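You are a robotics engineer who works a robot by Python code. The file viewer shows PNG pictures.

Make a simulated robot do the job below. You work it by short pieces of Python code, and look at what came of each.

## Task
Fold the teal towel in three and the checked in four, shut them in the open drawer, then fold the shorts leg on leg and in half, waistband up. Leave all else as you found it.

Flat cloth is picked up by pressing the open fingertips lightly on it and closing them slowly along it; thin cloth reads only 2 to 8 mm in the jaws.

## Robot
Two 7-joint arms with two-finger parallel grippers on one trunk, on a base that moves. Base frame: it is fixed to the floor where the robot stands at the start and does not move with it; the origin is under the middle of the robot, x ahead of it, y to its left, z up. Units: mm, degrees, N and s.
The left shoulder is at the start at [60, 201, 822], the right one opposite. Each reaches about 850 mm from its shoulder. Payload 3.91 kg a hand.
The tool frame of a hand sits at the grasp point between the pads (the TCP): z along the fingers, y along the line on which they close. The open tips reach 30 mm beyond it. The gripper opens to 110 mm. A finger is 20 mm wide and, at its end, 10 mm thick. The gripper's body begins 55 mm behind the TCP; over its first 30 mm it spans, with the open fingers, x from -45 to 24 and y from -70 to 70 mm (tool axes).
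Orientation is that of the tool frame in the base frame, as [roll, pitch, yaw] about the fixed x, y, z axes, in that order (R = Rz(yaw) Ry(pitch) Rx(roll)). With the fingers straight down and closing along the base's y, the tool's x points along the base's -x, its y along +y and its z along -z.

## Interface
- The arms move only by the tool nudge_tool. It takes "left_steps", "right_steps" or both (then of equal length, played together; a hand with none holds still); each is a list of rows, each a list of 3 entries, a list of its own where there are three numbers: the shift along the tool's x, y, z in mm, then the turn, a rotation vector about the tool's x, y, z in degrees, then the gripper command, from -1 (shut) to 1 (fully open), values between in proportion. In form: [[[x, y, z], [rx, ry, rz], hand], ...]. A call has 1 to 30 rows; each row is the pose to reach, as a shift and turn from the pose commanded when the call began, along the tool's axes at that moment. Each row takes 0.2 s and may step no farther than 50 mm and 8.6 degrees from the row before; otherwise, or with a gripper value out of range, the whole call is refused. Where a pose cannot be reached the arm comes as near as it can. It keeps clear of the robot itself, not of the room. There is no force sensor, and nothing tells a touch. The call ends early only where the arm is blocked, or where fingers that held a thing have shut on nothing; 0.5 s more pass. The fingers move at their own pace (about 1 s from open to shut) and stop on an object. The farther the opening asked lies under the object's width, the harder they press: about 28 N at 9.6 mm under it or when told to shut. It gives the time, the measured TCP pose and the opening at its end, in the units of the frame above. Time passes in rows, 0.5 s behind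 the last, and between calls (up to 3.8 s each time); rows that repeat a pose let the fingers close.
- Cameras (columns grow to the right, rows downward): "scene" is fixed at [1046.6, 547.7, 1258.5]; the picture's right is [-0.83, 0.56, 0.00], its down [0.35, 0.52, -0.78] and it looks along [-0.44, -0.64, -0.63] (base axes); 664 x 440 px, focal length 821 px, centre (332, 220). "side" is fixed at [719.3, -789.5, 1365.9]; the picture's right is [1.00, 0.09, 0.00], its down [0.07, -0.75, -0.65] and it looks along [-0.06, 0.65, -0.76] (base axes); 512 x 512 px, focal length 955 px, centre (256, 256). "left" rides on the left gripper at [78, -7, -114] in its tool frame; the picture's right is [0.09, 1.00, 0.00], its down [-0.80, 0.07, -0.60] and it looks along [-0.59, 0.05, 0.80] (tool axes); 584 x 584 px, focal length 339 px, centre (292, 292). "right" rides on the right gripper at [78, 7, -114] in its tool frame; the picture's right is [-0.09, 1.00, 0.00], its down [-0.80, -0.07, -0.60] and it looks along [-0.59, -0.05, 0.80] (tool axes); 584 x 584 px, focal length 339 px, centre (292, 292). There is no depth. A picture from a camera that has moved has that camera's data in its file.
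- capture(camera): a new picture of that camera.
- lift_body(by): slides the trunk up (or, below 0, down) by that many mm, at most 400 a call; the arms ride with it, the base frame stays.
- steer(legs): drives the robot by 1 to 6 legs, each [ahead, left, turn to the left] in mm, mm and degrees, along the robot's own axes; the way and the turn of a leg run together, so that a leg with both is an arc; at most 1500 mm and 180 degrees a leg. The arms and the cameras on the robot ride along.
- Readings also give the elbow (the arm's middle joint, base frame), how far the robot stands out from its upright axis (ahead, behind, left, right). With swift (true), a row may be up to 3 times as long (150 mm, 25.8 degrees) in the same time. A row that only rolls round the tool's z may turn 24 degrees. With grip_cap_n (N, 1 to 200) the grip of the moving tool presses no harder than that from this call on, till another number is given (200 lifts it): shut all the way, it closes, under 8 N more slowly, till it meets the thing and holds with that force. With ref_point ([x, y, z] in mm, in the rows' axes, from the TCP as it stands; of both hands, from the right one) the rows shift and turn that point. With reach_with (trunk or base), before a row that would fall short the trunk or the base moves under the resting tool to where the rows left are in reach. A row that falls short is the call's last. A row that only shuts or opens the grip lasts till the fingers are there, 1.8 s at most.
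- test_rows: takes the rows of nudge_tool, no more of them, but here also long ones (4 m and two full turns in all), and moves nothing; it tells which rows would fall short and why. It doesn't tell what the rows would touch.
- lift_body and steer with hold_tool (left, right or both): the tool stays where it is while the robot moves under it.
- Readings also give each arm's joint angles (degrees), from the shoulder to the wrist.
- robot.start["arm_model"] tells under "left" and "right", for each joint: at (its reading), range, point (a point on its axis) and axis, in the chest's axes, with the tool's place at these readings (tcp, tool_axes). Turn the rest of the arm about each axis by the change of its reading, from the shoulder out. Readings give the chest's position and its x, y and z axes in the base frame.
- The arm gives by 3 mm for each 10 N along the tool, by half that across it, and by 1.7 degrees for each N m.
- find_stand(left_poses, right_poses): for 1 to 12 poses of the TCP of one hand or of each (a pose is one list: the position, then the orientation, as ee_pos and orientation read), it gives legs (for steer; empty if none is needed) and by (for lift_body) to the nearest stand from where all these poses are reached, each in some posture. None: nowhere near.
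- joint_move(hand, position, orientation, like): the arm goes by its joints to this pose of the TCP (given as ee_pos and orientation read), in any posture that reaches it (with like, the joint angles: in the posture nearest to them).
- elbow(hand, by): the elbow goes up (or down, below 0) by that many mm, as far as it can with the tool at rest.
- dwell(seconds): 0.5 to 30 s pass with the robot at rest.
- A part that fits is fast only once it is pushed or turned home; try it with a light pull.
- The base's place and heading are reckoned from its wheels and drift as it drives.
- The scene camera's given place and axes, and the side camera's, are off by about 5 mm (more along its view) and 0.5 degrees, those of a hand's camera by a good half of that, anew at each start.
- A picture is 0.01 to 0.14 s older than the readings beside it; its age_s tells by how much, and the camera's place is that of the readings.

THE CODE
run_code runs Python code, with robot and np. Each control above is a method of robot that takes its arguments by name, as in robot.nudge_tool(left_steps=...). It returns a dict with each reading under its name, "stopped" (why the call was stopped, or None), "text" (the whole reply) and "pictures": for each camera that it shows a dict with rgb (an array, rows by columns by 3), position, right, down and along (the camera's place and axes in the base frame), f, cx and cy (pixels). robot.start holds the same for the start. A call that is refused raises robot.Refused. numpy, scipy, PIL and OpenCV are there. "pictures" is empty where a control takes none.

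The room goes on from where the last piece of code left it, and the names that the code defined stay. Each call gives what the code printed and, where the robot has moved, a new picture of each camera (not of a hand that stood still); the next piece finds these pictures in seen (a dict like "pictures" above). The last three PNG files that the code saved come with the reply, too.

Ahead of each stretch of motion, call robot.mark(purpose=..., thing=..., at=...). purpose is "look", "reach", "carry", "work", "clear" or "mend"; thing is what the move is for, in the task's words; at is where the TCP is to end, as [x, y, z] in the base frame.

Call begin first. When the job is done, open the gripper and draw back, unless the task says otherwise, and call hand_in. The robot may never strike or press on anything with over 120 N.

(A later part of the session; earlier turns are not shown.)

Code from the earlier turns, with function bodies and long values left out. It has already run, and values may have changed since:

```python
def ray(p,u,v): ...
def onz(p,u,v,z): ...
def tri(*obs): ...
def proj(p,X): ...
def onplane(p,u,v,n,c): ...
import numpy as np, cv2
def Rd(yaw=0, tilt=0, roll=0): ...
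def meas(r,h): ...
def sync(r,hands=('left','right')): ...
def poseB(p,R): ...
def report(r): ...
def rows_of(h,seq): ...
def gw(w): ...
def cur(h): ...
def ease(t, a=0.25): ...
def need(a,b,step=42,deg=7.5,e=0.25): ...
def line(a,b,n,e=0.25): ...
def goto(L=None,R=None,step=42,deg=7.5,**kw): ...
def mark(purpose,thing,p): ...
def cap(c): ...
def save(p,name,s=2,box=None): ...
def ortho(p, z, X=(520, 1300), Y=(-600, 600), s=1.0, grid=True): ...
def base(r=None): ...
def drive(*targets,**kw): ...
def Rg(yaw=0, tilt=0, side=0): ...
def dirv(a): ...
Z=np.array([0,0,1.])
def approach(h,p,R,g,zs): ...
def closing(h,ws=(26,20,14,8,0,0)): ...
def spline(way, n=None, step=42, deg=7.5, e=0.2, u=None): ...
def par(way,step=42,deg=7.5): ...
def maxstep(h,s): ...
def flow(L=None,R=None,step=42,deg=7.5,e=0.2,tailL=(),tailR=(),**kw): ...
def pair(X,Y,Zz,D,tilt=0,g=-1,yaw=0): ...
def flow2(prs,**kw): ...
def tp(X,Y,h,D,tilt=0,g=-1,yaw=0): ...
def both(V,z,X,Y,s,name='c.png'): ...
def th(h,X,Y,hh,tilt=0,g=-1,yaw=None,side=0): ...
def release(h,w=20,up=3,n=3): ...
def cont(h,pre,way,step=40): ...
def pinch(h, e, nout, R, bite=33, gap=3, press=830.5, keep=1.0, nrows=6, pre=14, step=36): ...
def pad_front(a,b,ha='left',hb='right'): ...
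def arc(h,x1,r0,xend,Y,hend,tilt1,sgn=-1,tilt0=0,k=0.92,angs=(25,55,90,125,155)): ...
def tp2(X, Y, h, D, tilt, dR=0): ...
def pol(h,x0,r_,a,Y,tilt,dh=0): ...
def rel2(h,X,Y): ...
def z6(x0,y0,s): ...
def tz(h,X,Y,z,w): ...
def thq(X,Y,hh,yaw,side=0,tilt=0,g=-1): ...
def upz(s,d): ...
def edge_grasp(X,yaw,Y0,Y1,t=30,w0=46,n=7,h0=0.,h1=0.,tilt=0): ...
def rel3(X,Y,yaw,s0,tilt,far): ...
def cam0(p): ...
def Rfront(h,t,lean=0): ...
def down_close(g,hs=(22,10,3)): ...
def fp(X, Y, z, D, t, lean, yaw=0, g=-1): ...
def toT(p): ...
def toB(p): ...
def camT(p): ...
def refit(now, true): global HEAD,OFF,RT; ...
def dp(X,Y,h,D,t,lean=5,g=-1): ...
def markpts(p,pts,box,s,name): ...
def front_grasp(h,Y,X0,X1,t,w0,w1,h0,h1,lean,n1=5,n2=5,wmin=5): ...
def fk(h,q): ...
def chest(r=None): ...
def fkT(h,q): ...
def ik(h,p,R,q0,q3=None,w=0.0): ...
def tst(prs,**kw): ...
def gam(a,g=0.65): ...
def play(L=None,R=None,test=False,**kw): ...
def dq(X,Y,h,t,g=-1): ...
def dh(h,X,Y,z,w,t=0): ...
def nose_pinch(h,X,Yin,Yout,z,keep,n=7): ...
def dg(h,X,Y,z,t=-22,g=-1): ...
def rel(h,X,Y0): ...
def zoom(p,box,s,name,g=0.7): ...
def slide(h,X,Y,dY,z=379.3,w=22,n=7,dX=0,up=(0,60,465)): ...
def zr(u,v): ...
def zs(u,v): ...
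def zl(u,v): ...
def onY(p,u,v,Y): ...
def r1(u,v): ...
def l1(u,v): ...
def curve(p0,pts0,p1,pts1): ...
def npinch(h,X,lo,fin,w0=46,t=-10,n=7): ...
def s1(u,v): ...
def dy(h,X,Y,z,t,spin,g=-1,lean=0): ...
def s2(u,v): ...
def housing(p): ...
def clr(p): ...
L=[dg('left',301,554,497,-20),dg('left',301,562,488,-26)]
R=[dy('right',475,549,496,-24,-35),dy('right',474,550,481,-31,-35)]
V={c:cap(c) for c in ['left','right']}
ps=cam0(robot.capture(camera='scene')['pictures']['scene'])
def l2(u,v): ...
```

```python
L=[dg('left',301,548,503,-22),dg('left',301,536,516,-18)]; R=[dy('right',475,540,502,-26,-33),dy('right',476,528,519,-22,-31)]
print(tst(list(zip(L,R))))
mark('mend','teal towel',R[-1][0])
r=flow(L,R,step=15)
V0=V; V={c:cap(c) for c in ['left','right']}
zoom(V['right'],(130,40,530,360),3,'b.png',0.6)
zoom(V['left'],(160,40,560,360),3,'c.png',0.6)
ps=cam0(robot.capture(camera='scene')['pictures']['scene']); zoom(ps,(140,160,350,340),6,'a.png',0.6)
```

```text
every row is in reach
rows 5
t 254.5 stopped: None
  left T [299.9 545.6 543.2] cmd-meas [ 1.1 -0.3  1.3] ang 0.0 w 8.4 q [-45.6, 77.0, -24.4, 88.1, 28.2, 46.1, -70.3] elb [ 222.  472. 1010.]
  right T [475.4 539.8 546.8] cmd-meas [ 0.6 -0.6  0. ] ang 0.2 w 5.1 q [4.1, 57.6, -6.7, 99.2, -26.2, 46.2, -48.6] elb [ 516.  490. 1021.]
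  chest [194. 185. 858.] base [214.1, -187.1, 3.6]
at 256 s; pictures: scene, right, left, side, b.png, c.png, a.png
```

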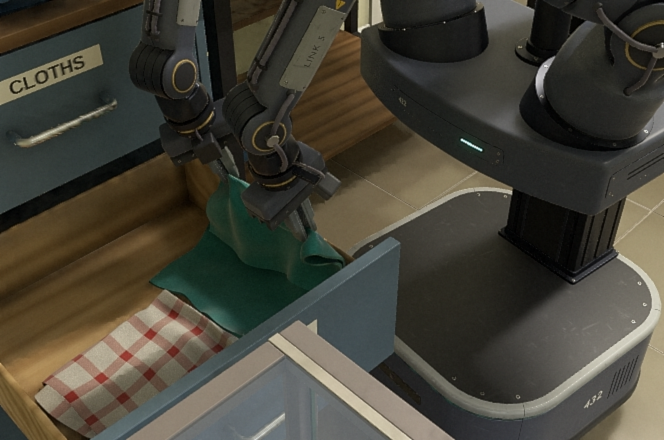

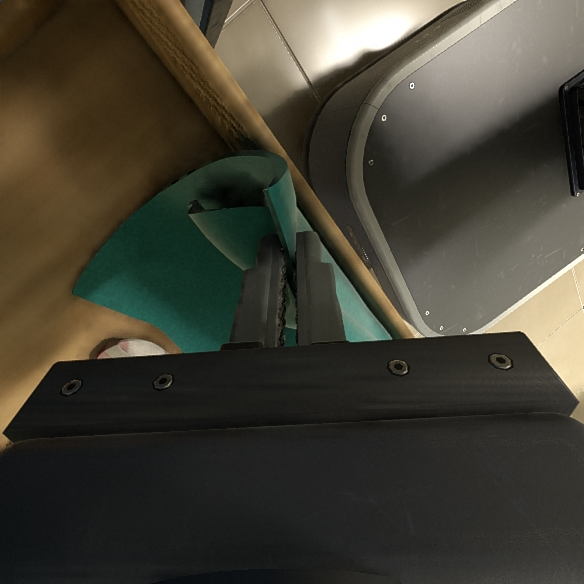

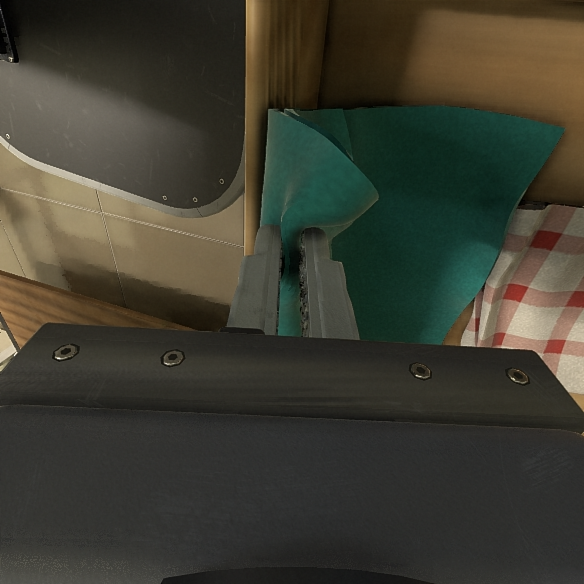

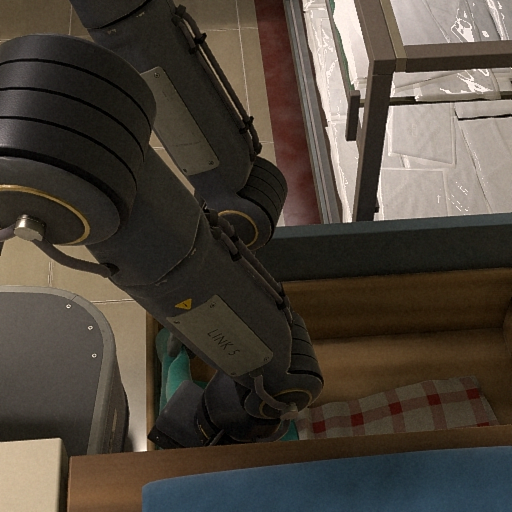

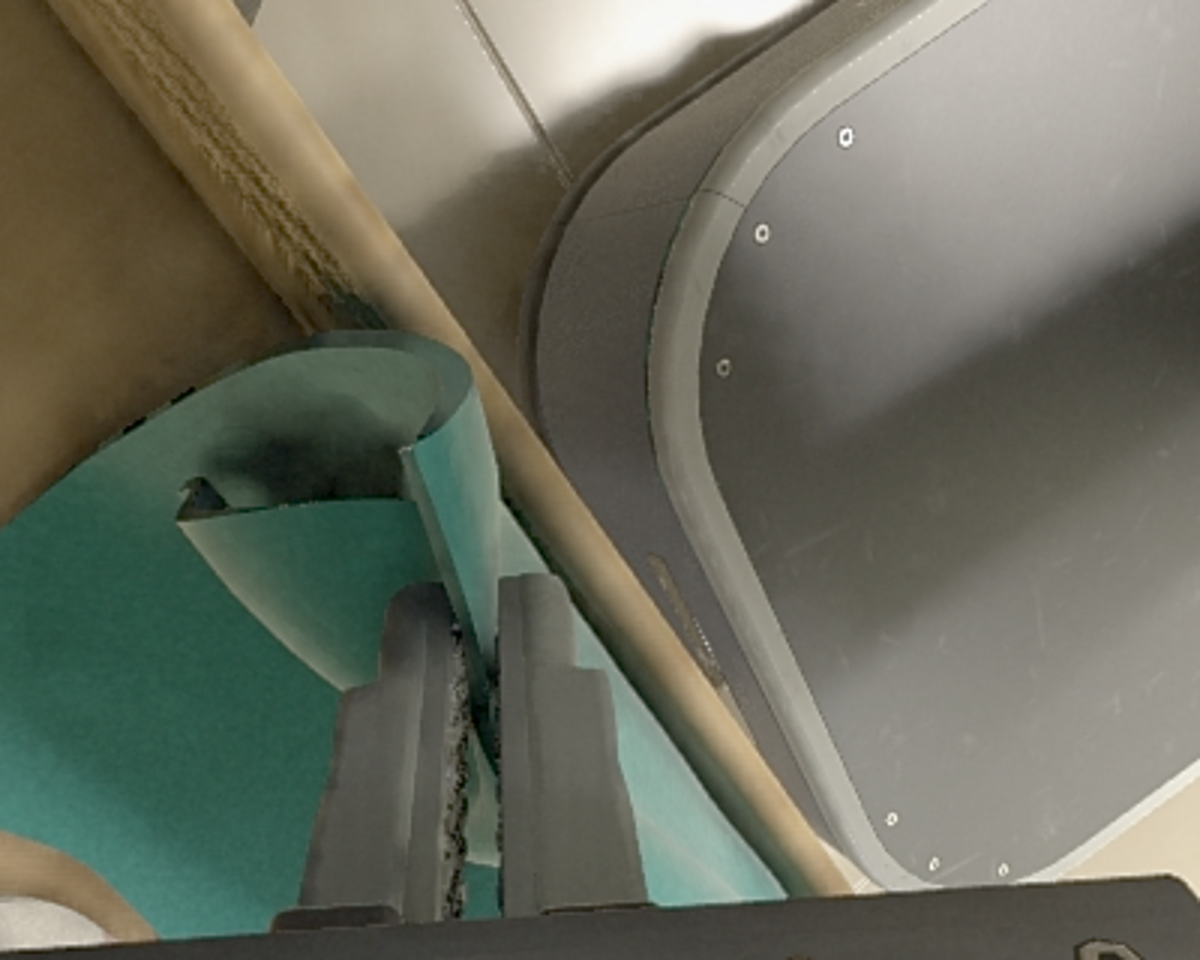

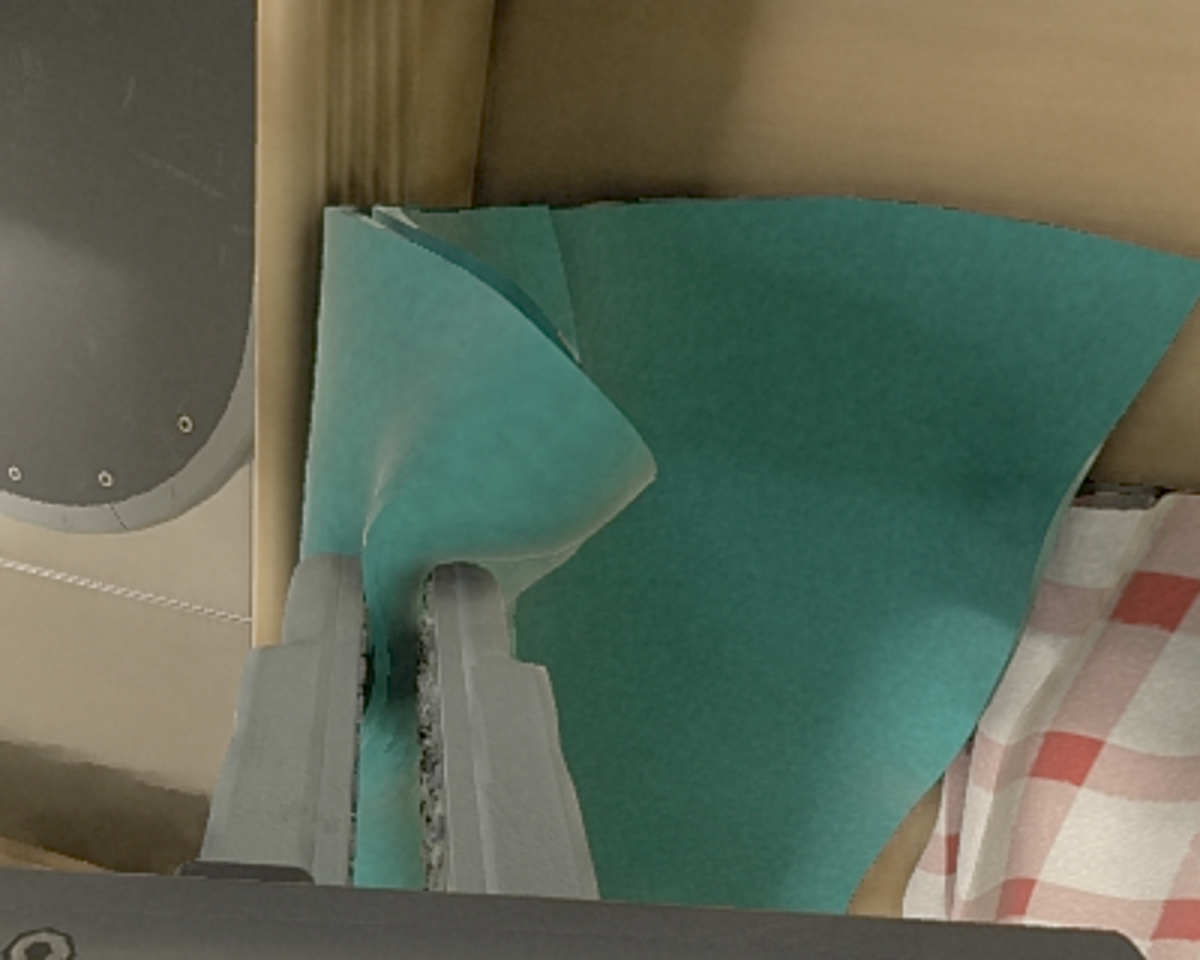

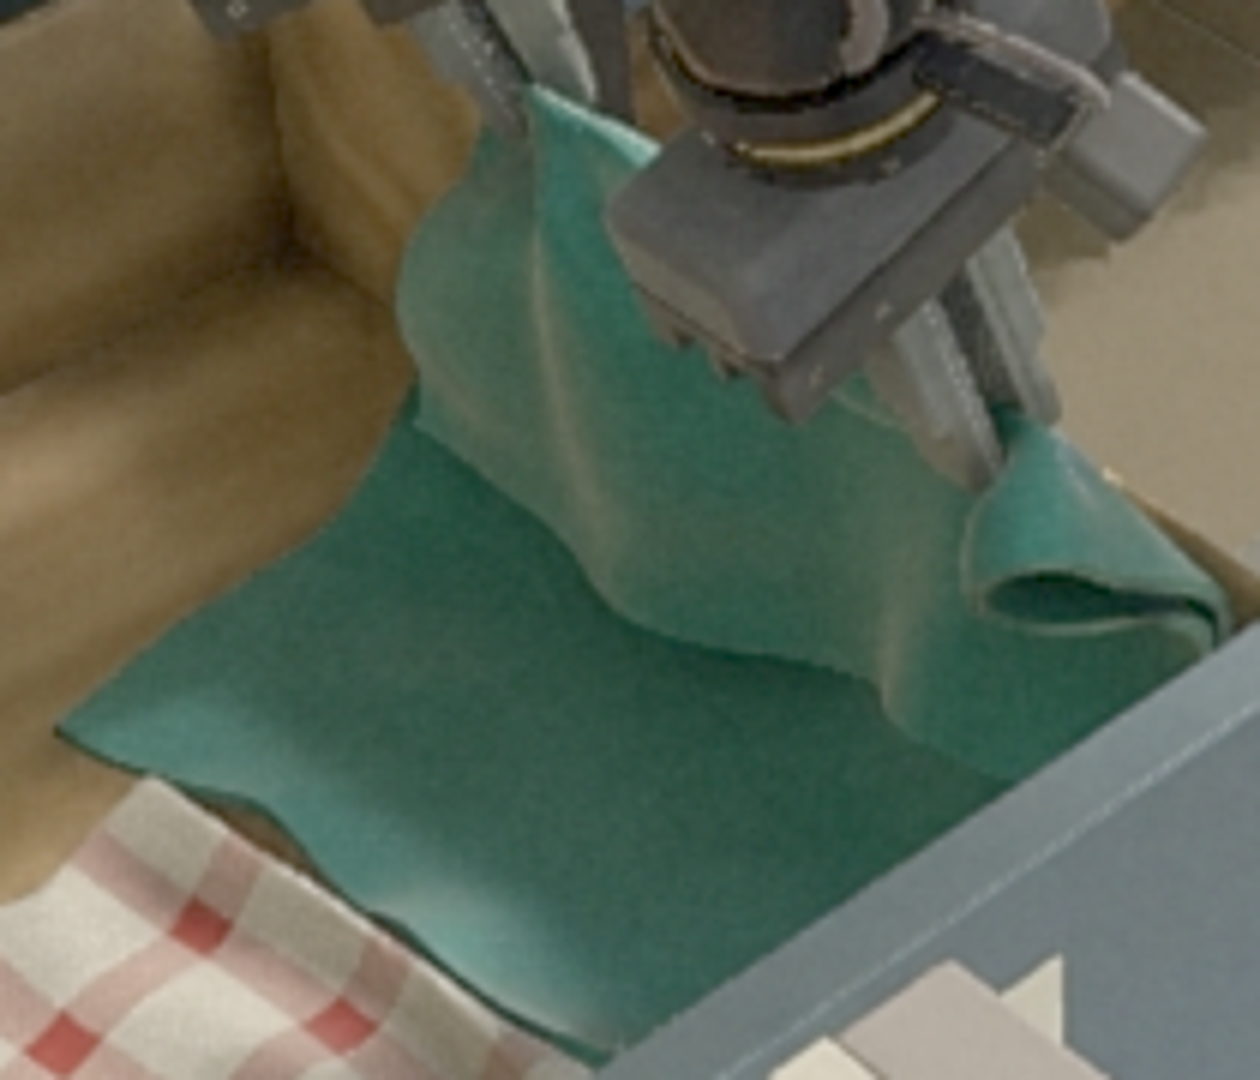

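```python
print('corner',tri(r1(185,487),s2(414,425)),'belly',tri(r1(178,522),s2(398,310)))
for uv in [(620,612),(870,685),(900,730)]: print(uv,[onz(*s2(*uv),z).round(0) for z in (385,400)])
WL=[(545,506,-15),(560,497,-12),(580,484,-14),(606,462,-20)]
WR=[(536,508,-19,-31),(550,497,-15,-30),(570,483,-15,-27),(598,460,-20,-22)]
L=[dg('left',301,*w) for w in WL]; R=[dy('right',475,*w) for w in WR]
print([clr(p) for p in R]); print(tst(list(zip(L,R))))
```

```text
corner (array([506.7, 558.4, 411.5]), [2.5, 2.5]) belly (array([507. , 560.5, 451.6]), [1.0, 1.0])
(620, 612) [array([436., 551., 385.]), array([422., 561., 400.])]
(870, 685) [array([368., 523., 385.]), array([356., 533., 400.])]
(900, 730) [array([350., 529., 385.]), array([338., 539., 400.])]
[(63, 575), (60, 575), (38, 577), (26, 579)]
every row is in reach
at 256 s; pictures: scene, side
```

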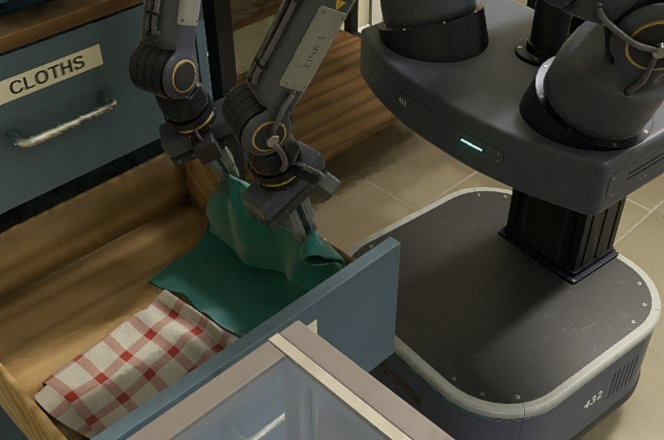

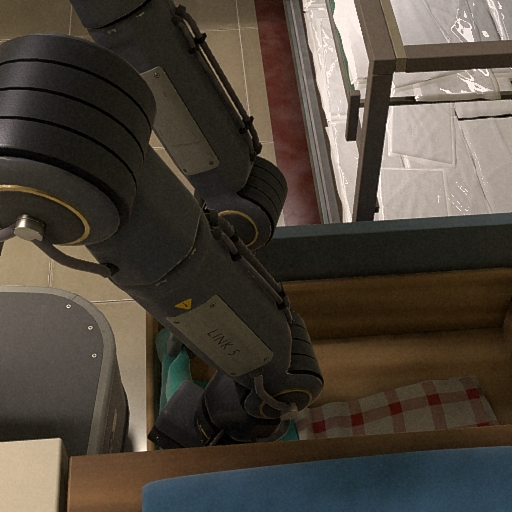

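```python
WL=[(541,507,-16),(550,499,-13),(565,492,-12),(586,481,-14),(612,459,-20)]
WR=[(529,505,-20,-31),(535,494,-17,-31),(550,486,-14,-29),(572,476,-15,-26),(600,455,-20,-20)]
L=[dg('left',301,*w) for w in WL]; R=[dy('right',475,*w) for w in WR]
mark('mend','teal towel',R[-1][0])
r=flow(L,R,step=15)
V0=V; V={c:cap(c) for c in ['left','right']}
zoom(V['right'],(130,40,530,360),3,'b.png',0.6)
zoom(V['left'],(100,40,500,360),3,'c.png',0.6)
ps=cam0(robot.capture(camera='scene')['pictures']['scene']); zoom(ps,(120,190,330,370),6,'a.png',0.6)
```

```text
rows 9
t 257.8 stopped: None
  left T [300.1 623.5 486.2] cmd-meas [ 0.9 -1.2  1. ] ang 0.4 w 8.4 q [-34.5, 89.2, -25.3, 65.3, 24.7, 55.6, -70.8] elb [212. 522. 928.]
  right T [474.1 611.5 482.4] cmd-meas [ 0.9 -1.2  0.8] ang 0.2 w 5.1 q [7.7, 71.5, -2.5, 79.2, -28.8, 50.4, -59.7] elb [516. 523. 944.]
  chest [194. 185. 858.] base [214.1, -187.1, 3.6]
at 258 s; pictures: scene, right, left, side, b.png, c.png, a.png
```

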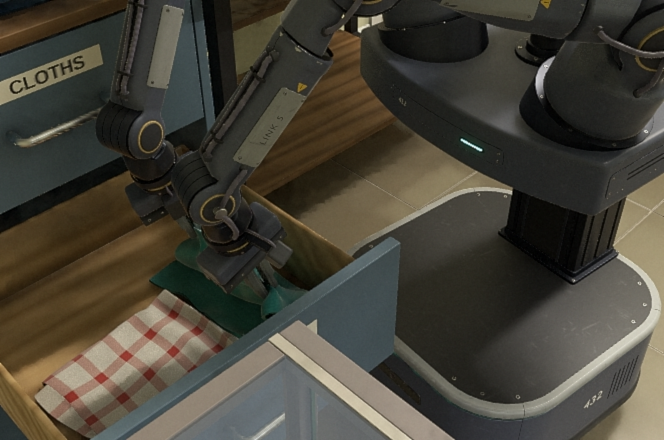

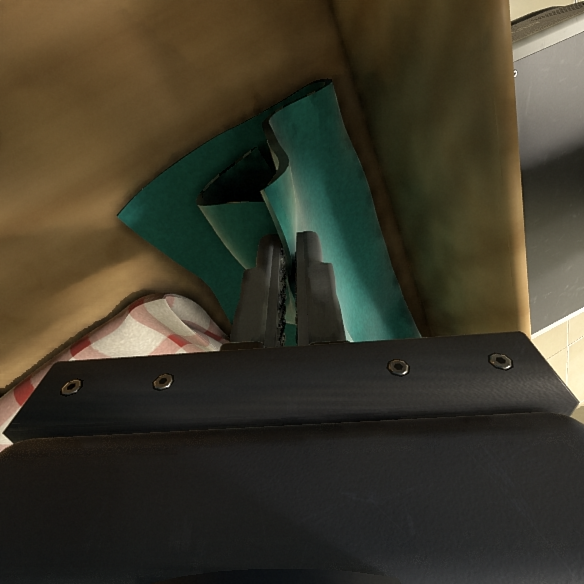

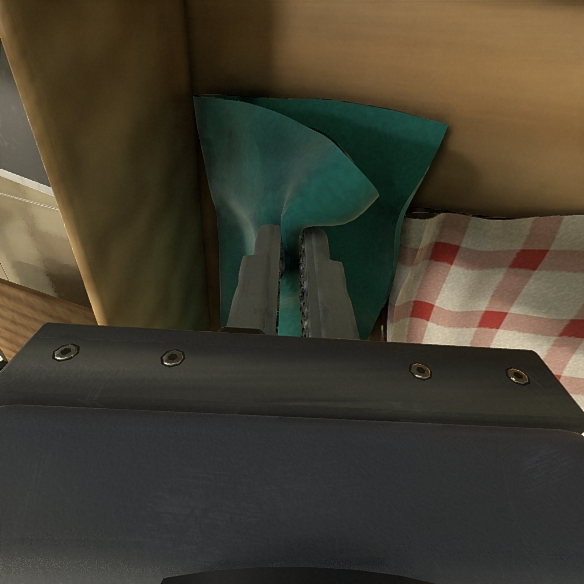

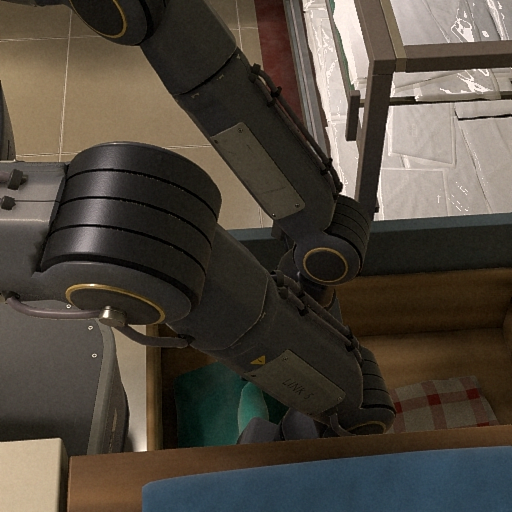

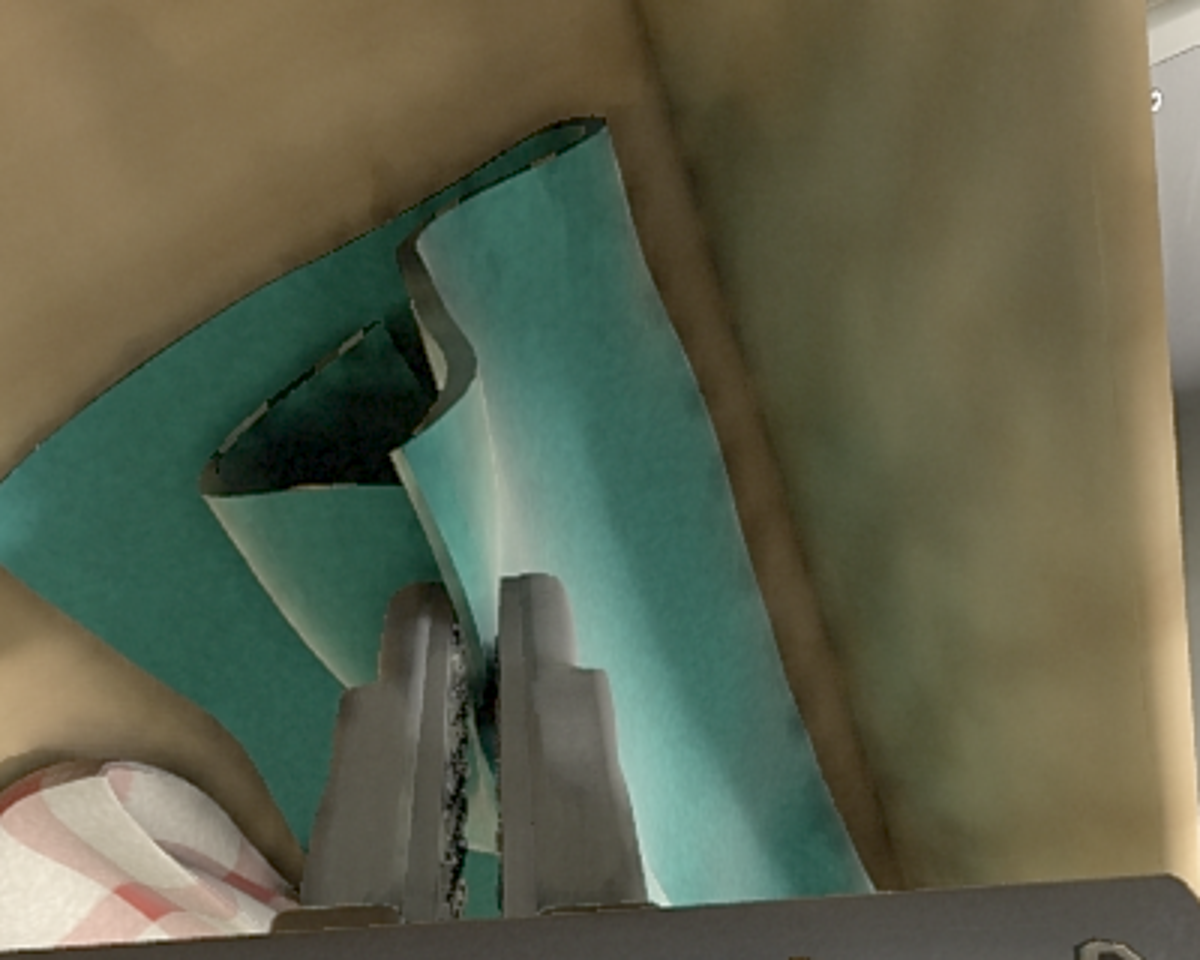

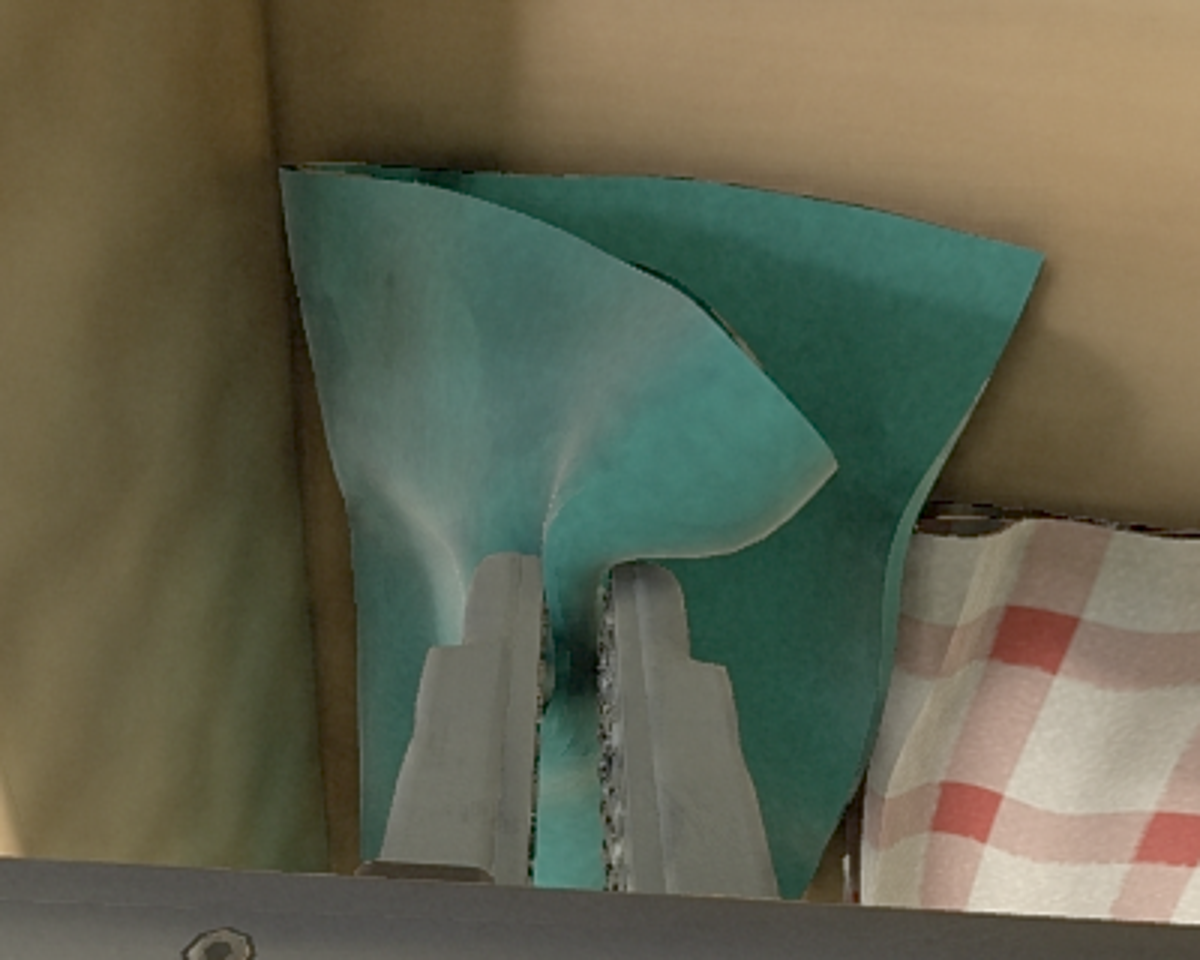

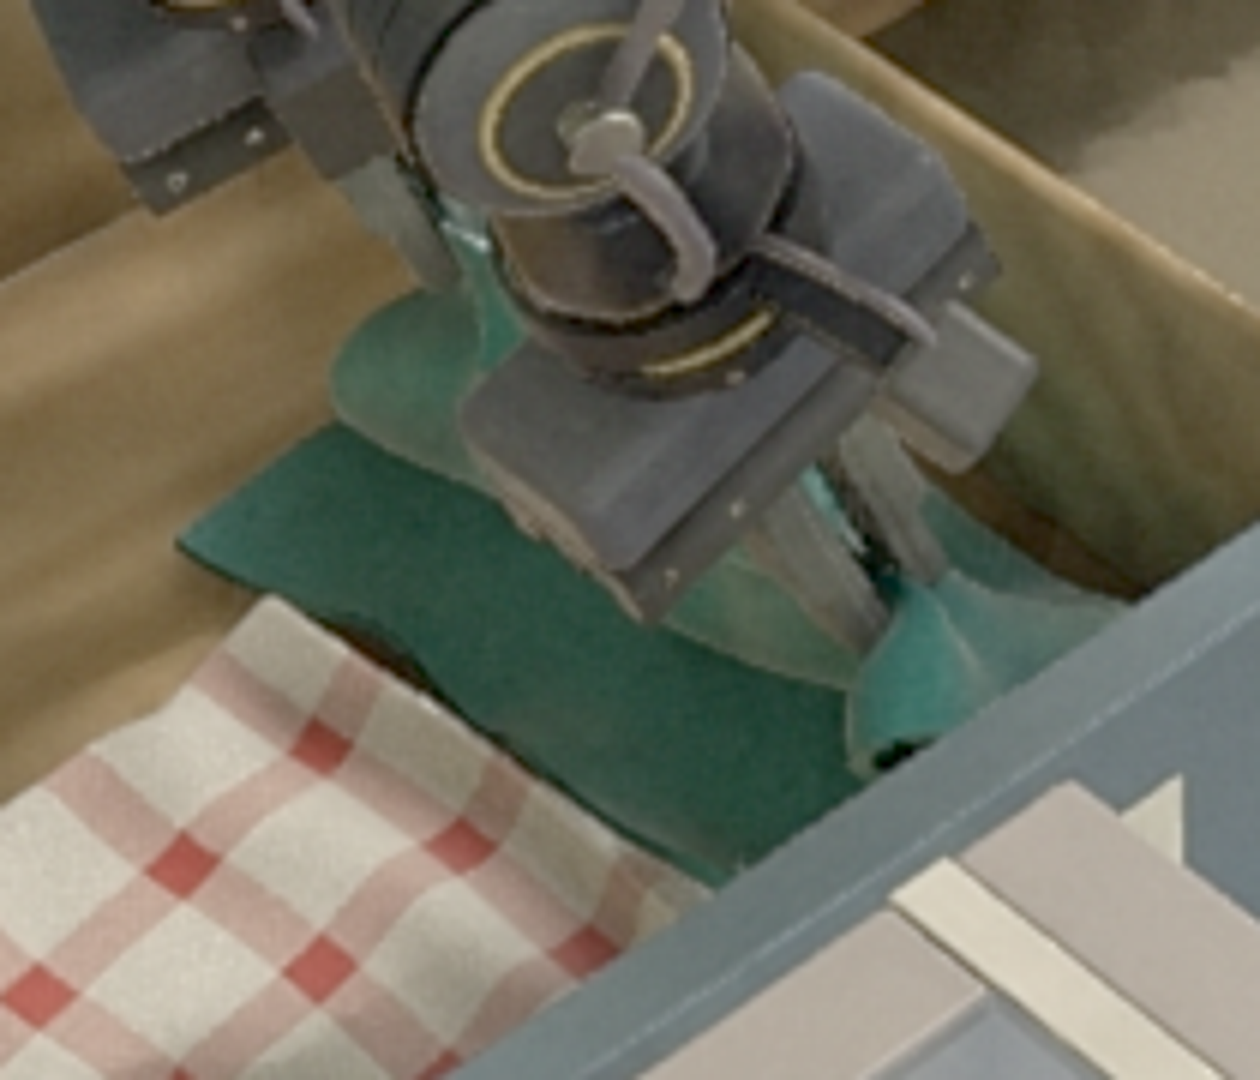

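```python
print('corner',onz(*r1(378,322),378),'loop',onz(*r1(606,122),385),'flap',onz(V['right'],117,216,372))
R=[dy('right',475,602,455,-20,-18,gw(18)),dy('right',475,604,456,-20,-16,gw(30)),dy('right',475,606,458,-20,-14,gw(34)),dy('right',475,607,464,-19,-12,gw(34)),dy('right',474,605,474,-15,-10,gw(34)),dy('right',472,600,486,-10,-8,gw(34)),dy('right',470,596,492,-6,-6,gw(34))]
print([clr(p) for p in R])
mark('mend','teal towel',R[-1][0])
r=play(None,R)
V0=V; V={c:cap(c) for c in ['left','right']}
zoom(V['right'],(60,40,460,360),3,'b.png',0.6)
ps=cam0(robot.capture(camera='scene')['pictures']['scene']); zoom(ps,(120,190,330,370),6,'a.png',0.6)
```

```text
corner [506.3 583.4 378. ] loop [517.7 526.5 385. ] flap [512.2 678.4 372. ]
[(29, 580), (28, 580), (25, 580), (20, 580), (12, 579), (4, 577), (17, 575)]
t 259.7 stopped: None
  left T [300.1 623.4 486.3] cmd-meas [ 0.9 -1.1  0.9] ang 0.2 w 8.4 q [-34.5, 89.5, -25.4, 64.7, 24.5, 56.4, -70.4] elb [213. 522. 926.]
  right T [468.9 599.7 521.9] cmd-meas [ 1.1 -0.6 -0.1] ang 0.4 w 34.1 q [6.3, 59.5, -3.1, 98.0, -37.9, 31.1, -64.1] elb [ 524.  494. 1008.]
  chest [194. 185. 858.] base [214.1, -187.1, 3.6]
at 260 s; pictures: scene, right, side, b.png, a.png
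```

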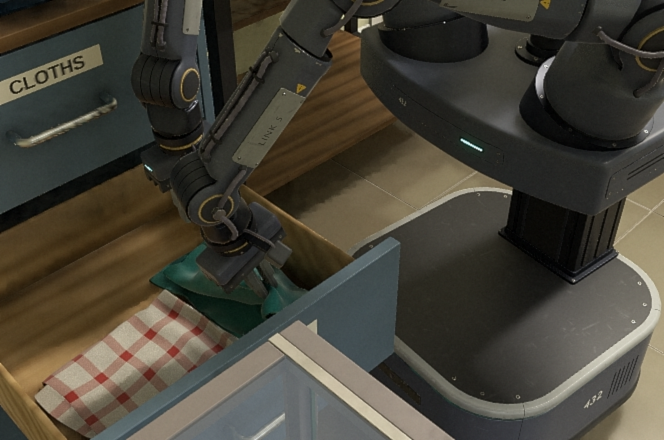

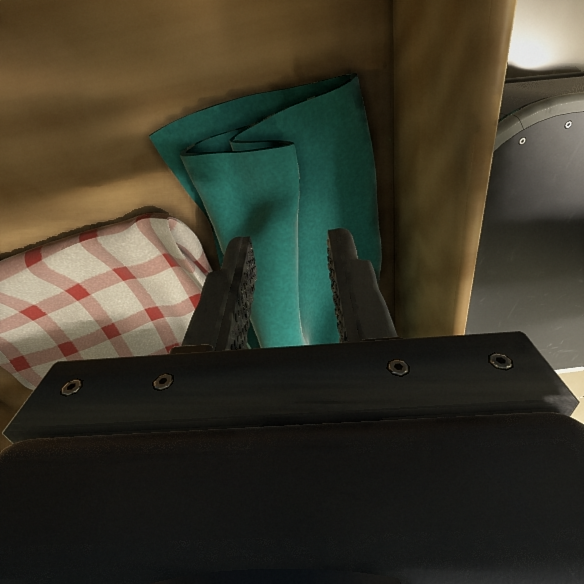

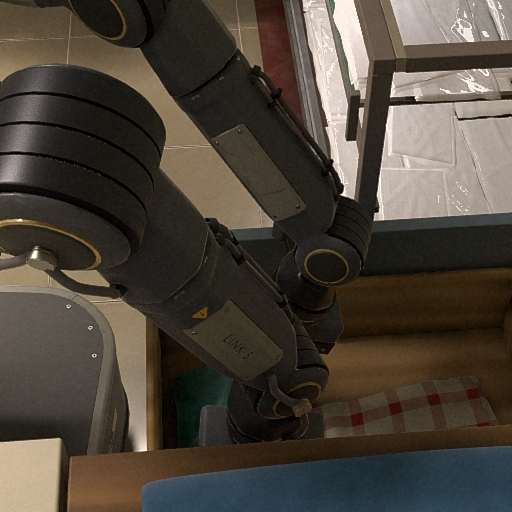

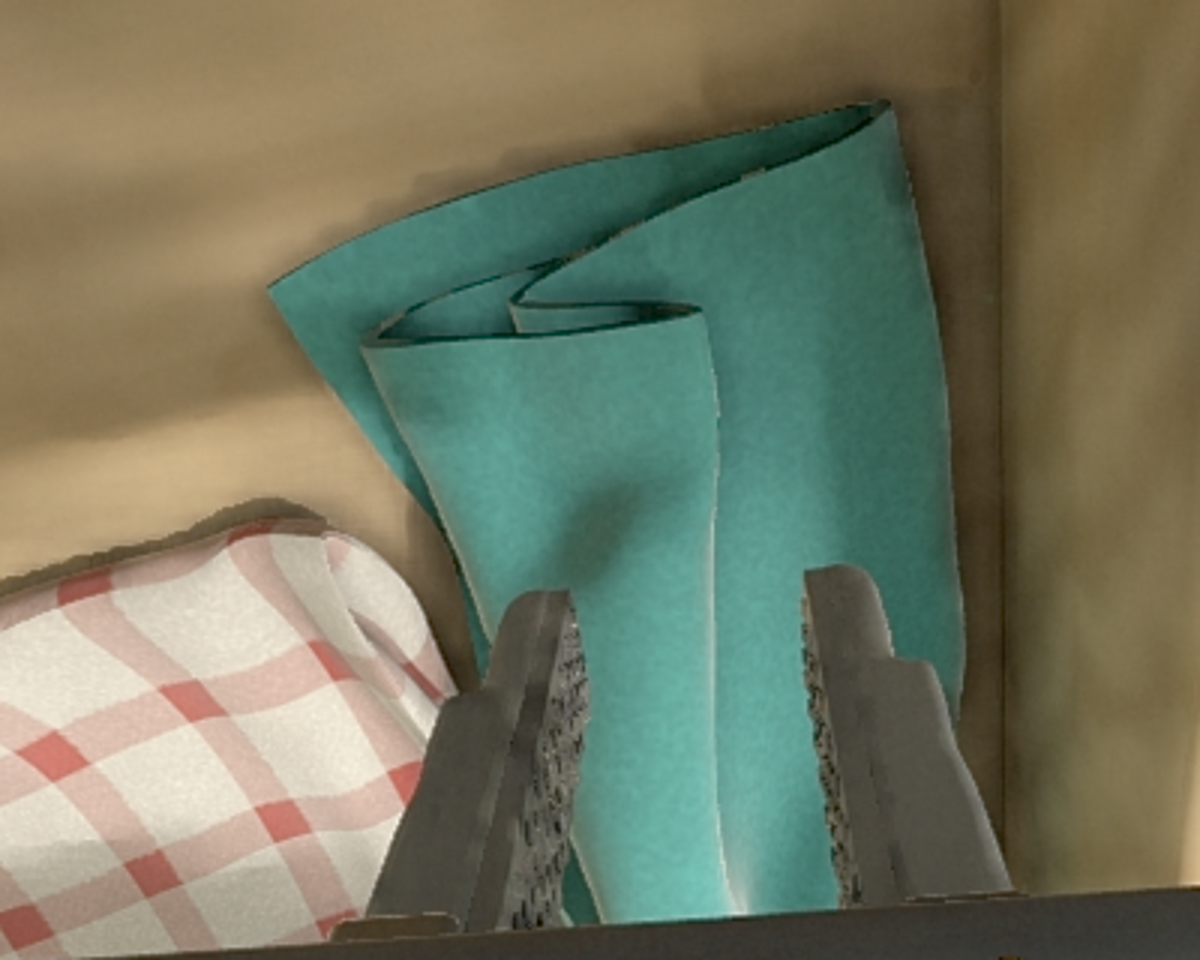

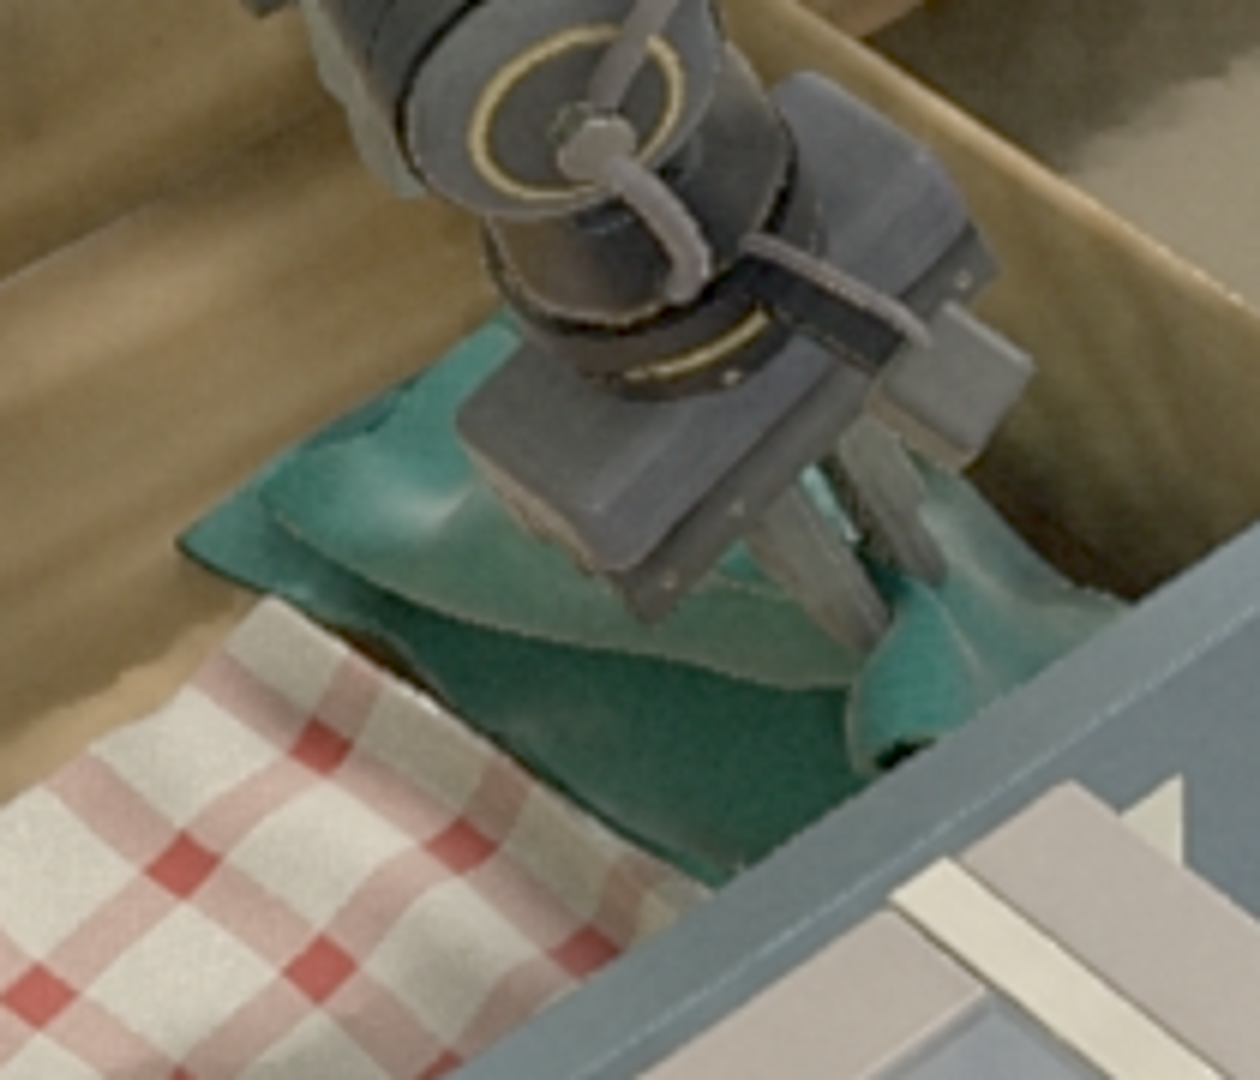

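```python
def r2(u,v): return (V['right'],60+u/3,40+v/3)
for nm,uv in [('back',(705,310)),('back',(718,450)),('back',(712,700)),('fwd',(512,303)),('lobe',(362,348))]: print(nm,onz(*r2(*uv),398).round(0))
R=[dh('right',473,594,440,56,0)]
print([clr(p) for p in spline([cur('right')]+R,n=5)])
```

```text
back [491. 581. 398.]
back [460. 583. 398.]
back [391. 597. 398.]
fwd [502. 621. 398.]
lobe [500. 656. 398.]
[(18, 575), (24, 575), (34, 576), (45, 576), (51, 576)]
at 260 s; pictures: none, as the robot has not moved
```

```python
mark('mend','teal towel',R[-1][0])
r=flow(None,R)
V0=V; V={c:cap(c) for c in ['left','right']}
zoom(V['right'],(60,40,460,360),3,'b.png',0.6)
zoom(V['left'],(100,40,500,360),3,'c.png',0.6)
```

```text
rows 2
t 260.6 stopped: None
  left T [300.  623.3 486.4] cmd-meas [ 1.  -1.   0.8] ang 0.2 w 8.4 q [-34.5, 89.5, -25.4, 64.8, 24.5, 56.4, -70.4] elb [213. 522. 927.]
  right T [472.8 594.5 469.4] cmd-meas [ 0.2 -0.5  0.6] ang 0.4 w 56.1 q [5.7, 66.4, -8.9, 98.7, -44.7, 16.8, -62.7] elb [513. 514. 975.]
  chest [194. 185. 858.] base [214.1, -187.1, 3.6]
at 261 s; pictures: scene, right, side, b.png, c.png
```

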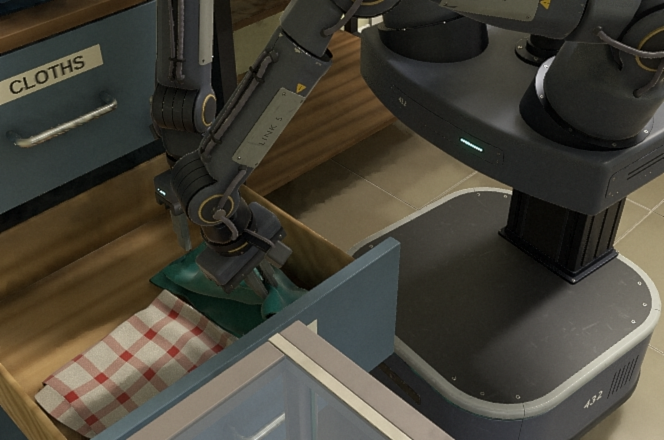

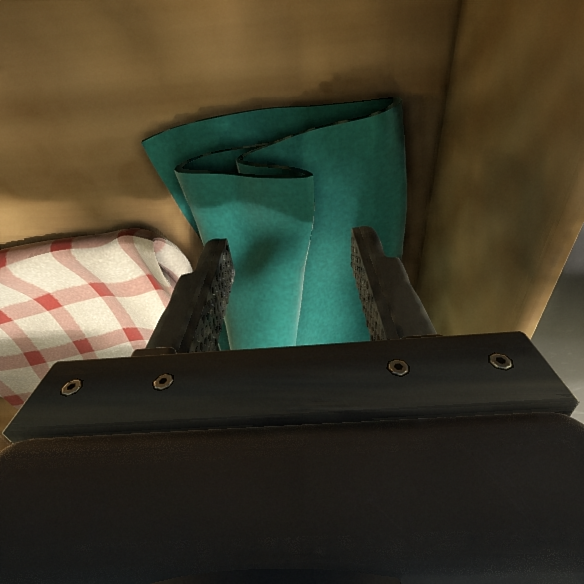

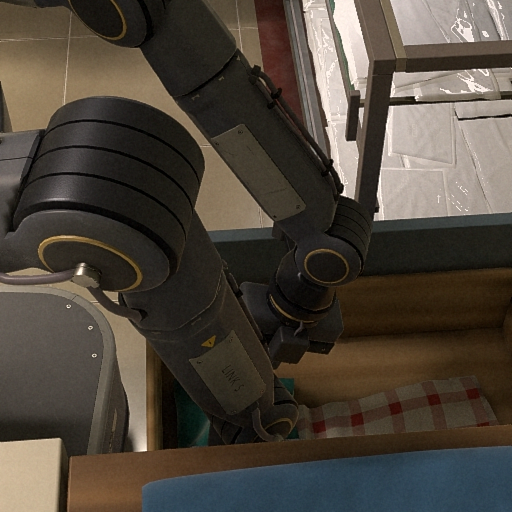

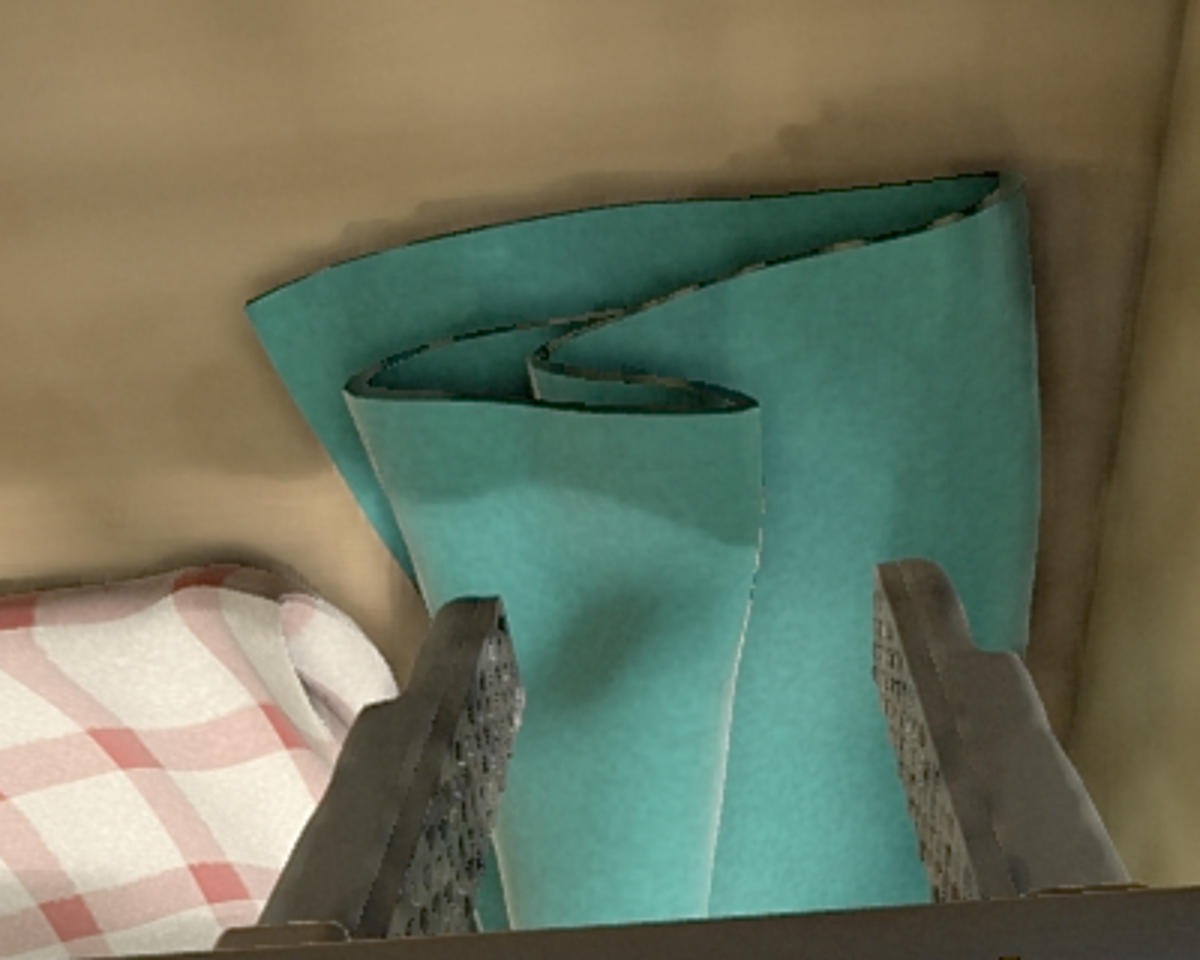

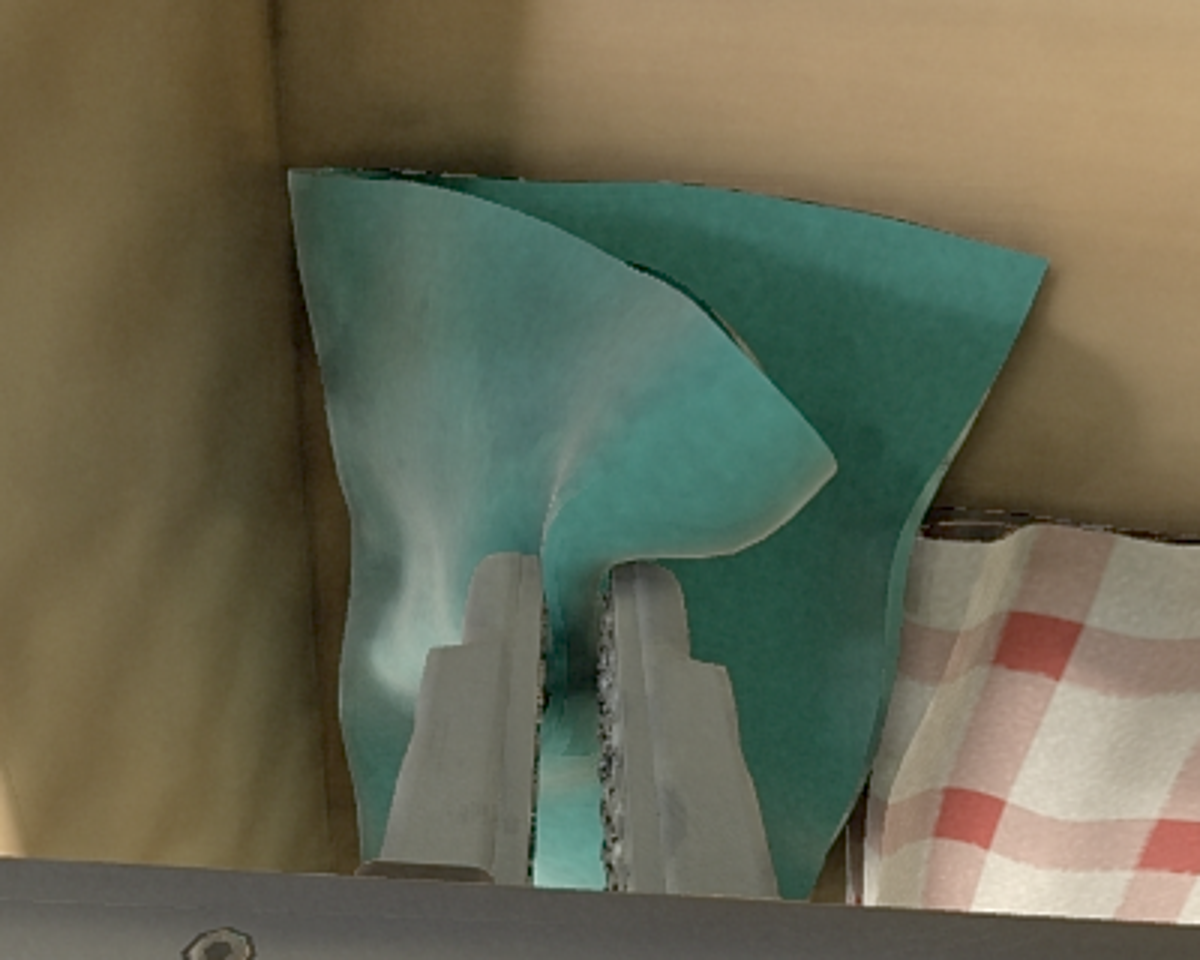

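```python
def r0(u,v): return (V0['right'],60+u/3,40+v/3)
for nm,a,b in [('back',(706,310),(759,405)),('fwd',(510,303),(527,360)),('lobe',(361,348),(344,392)),('flap',(270,288),(246,303)),('loop',(891,103),(1026,180))]: print(nm,tri(r0(*a),r2(*b)))
print('back line'); curve(V0['right'],[r0(*a)[1:] for a in [(706,310),(718,420),(714,550),(713,700),(722,860)]],V['right'],[r2(*a)[1:] for a in [(763,500),(750,600),(733,700),(718,820)]])
print('lobe line'); curve(V0['right'],[r0(*a)[1:] for a in [(361,348),(405,440),(445,540),(485,630)]],V['right'],[r2(*a)[1:] for a in [(375,460),(400,530),(425,610)]])
```

```text
back (array([492.1, 580.7, 400.7]), [0.2, 0.2])
fwd (array([499.3, 623.4, 384.1]), [0.2, 0.2])
lobe (array([497.5, 658.9, 386.3]), [0.0, 0.0])
flap (array([512. , 677.6, 372.7]), [0.2, 0.2])
loop (array([520.8, 532.7, 384.6]), [0.3, 0.3])
back line
   [462. 580. 371.] [0.0, 0.0]
   [386. 583. 273.] [0.0, 0.0]
   [424. 590. 392.] [0.0, 0.0]
   [357. 598. 354.] [0.0, 0.0]
lobe line
   [482. 659. 379.] [0.0, 0.0]
   [466. 658. 380.] [0.0, 0.0]
   [448. 657. 381.] [0.0, 0.0]
at 261 s; pictures: none, as the robot has not moved
```

```python
X=469; w0=58; Yin=571; z=388
R=[dh('right',X,Yin+w0/2,z+d,w0) for d in (34,18,7,1.5,0)]
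n=8
for i in range(1,n+1):
    f=i/n; w=w0*(1-f); yin=Yin+10*f; R.append(dh('right',X,yin+max(w,8)/2,z+1.5*f,w))
R+=[(R[-1][0]+Z*0.2,R[-1][1],-1),(R[-1][0],R[-1][1],-1)]
R+=spline([R[-1],dg('right',470,587,410,0),dg('right',473,592,440,-4)],n=5)
print(min(clr(p)[0] for p in R),max(clr(p)[1] for p in R)); print(play(None,R,test=True)['text'][:100])
mark('mend','teal towel',R[-1][0])
r=play(None,R)
V0=V; V={c:cap(c) for c in ['left','right']}
zoom(V['right'],(100,40,500,360),3,'b.png',0.6)
ps=cam0(robot.capture(camera='scene')['pictures']['scene']); zoom(ps,(120,190,330,370),6,'a.png',0.6)
```

```text
48 576
every row is in reach
every row is in reach
t 265.0 stopped: None
  left T [299.9 623.3 486.4] cmd-meas [ 1.1 -1.   0.8] ang 0.2 w 8.4 q [-34.5, 89.5, -25.4, 64.7, 24.5, 56.4, -70.4] elb [213. 522. 927.]
  right T [472.8 594.7 470.2] cmd-meas [ 0.2 -0.6 -0.3] ang 0.2 w 7.9 q [8.0, 66.7, -5.3, 95.9, -43.4, 23.7, -65.5] elb [523. 512. 969.]
  chest [194. 185. 858.] base [214.1, -187.1, 3.6]
at 265 s; pictures: scene, right, side, b.png, a.png
```

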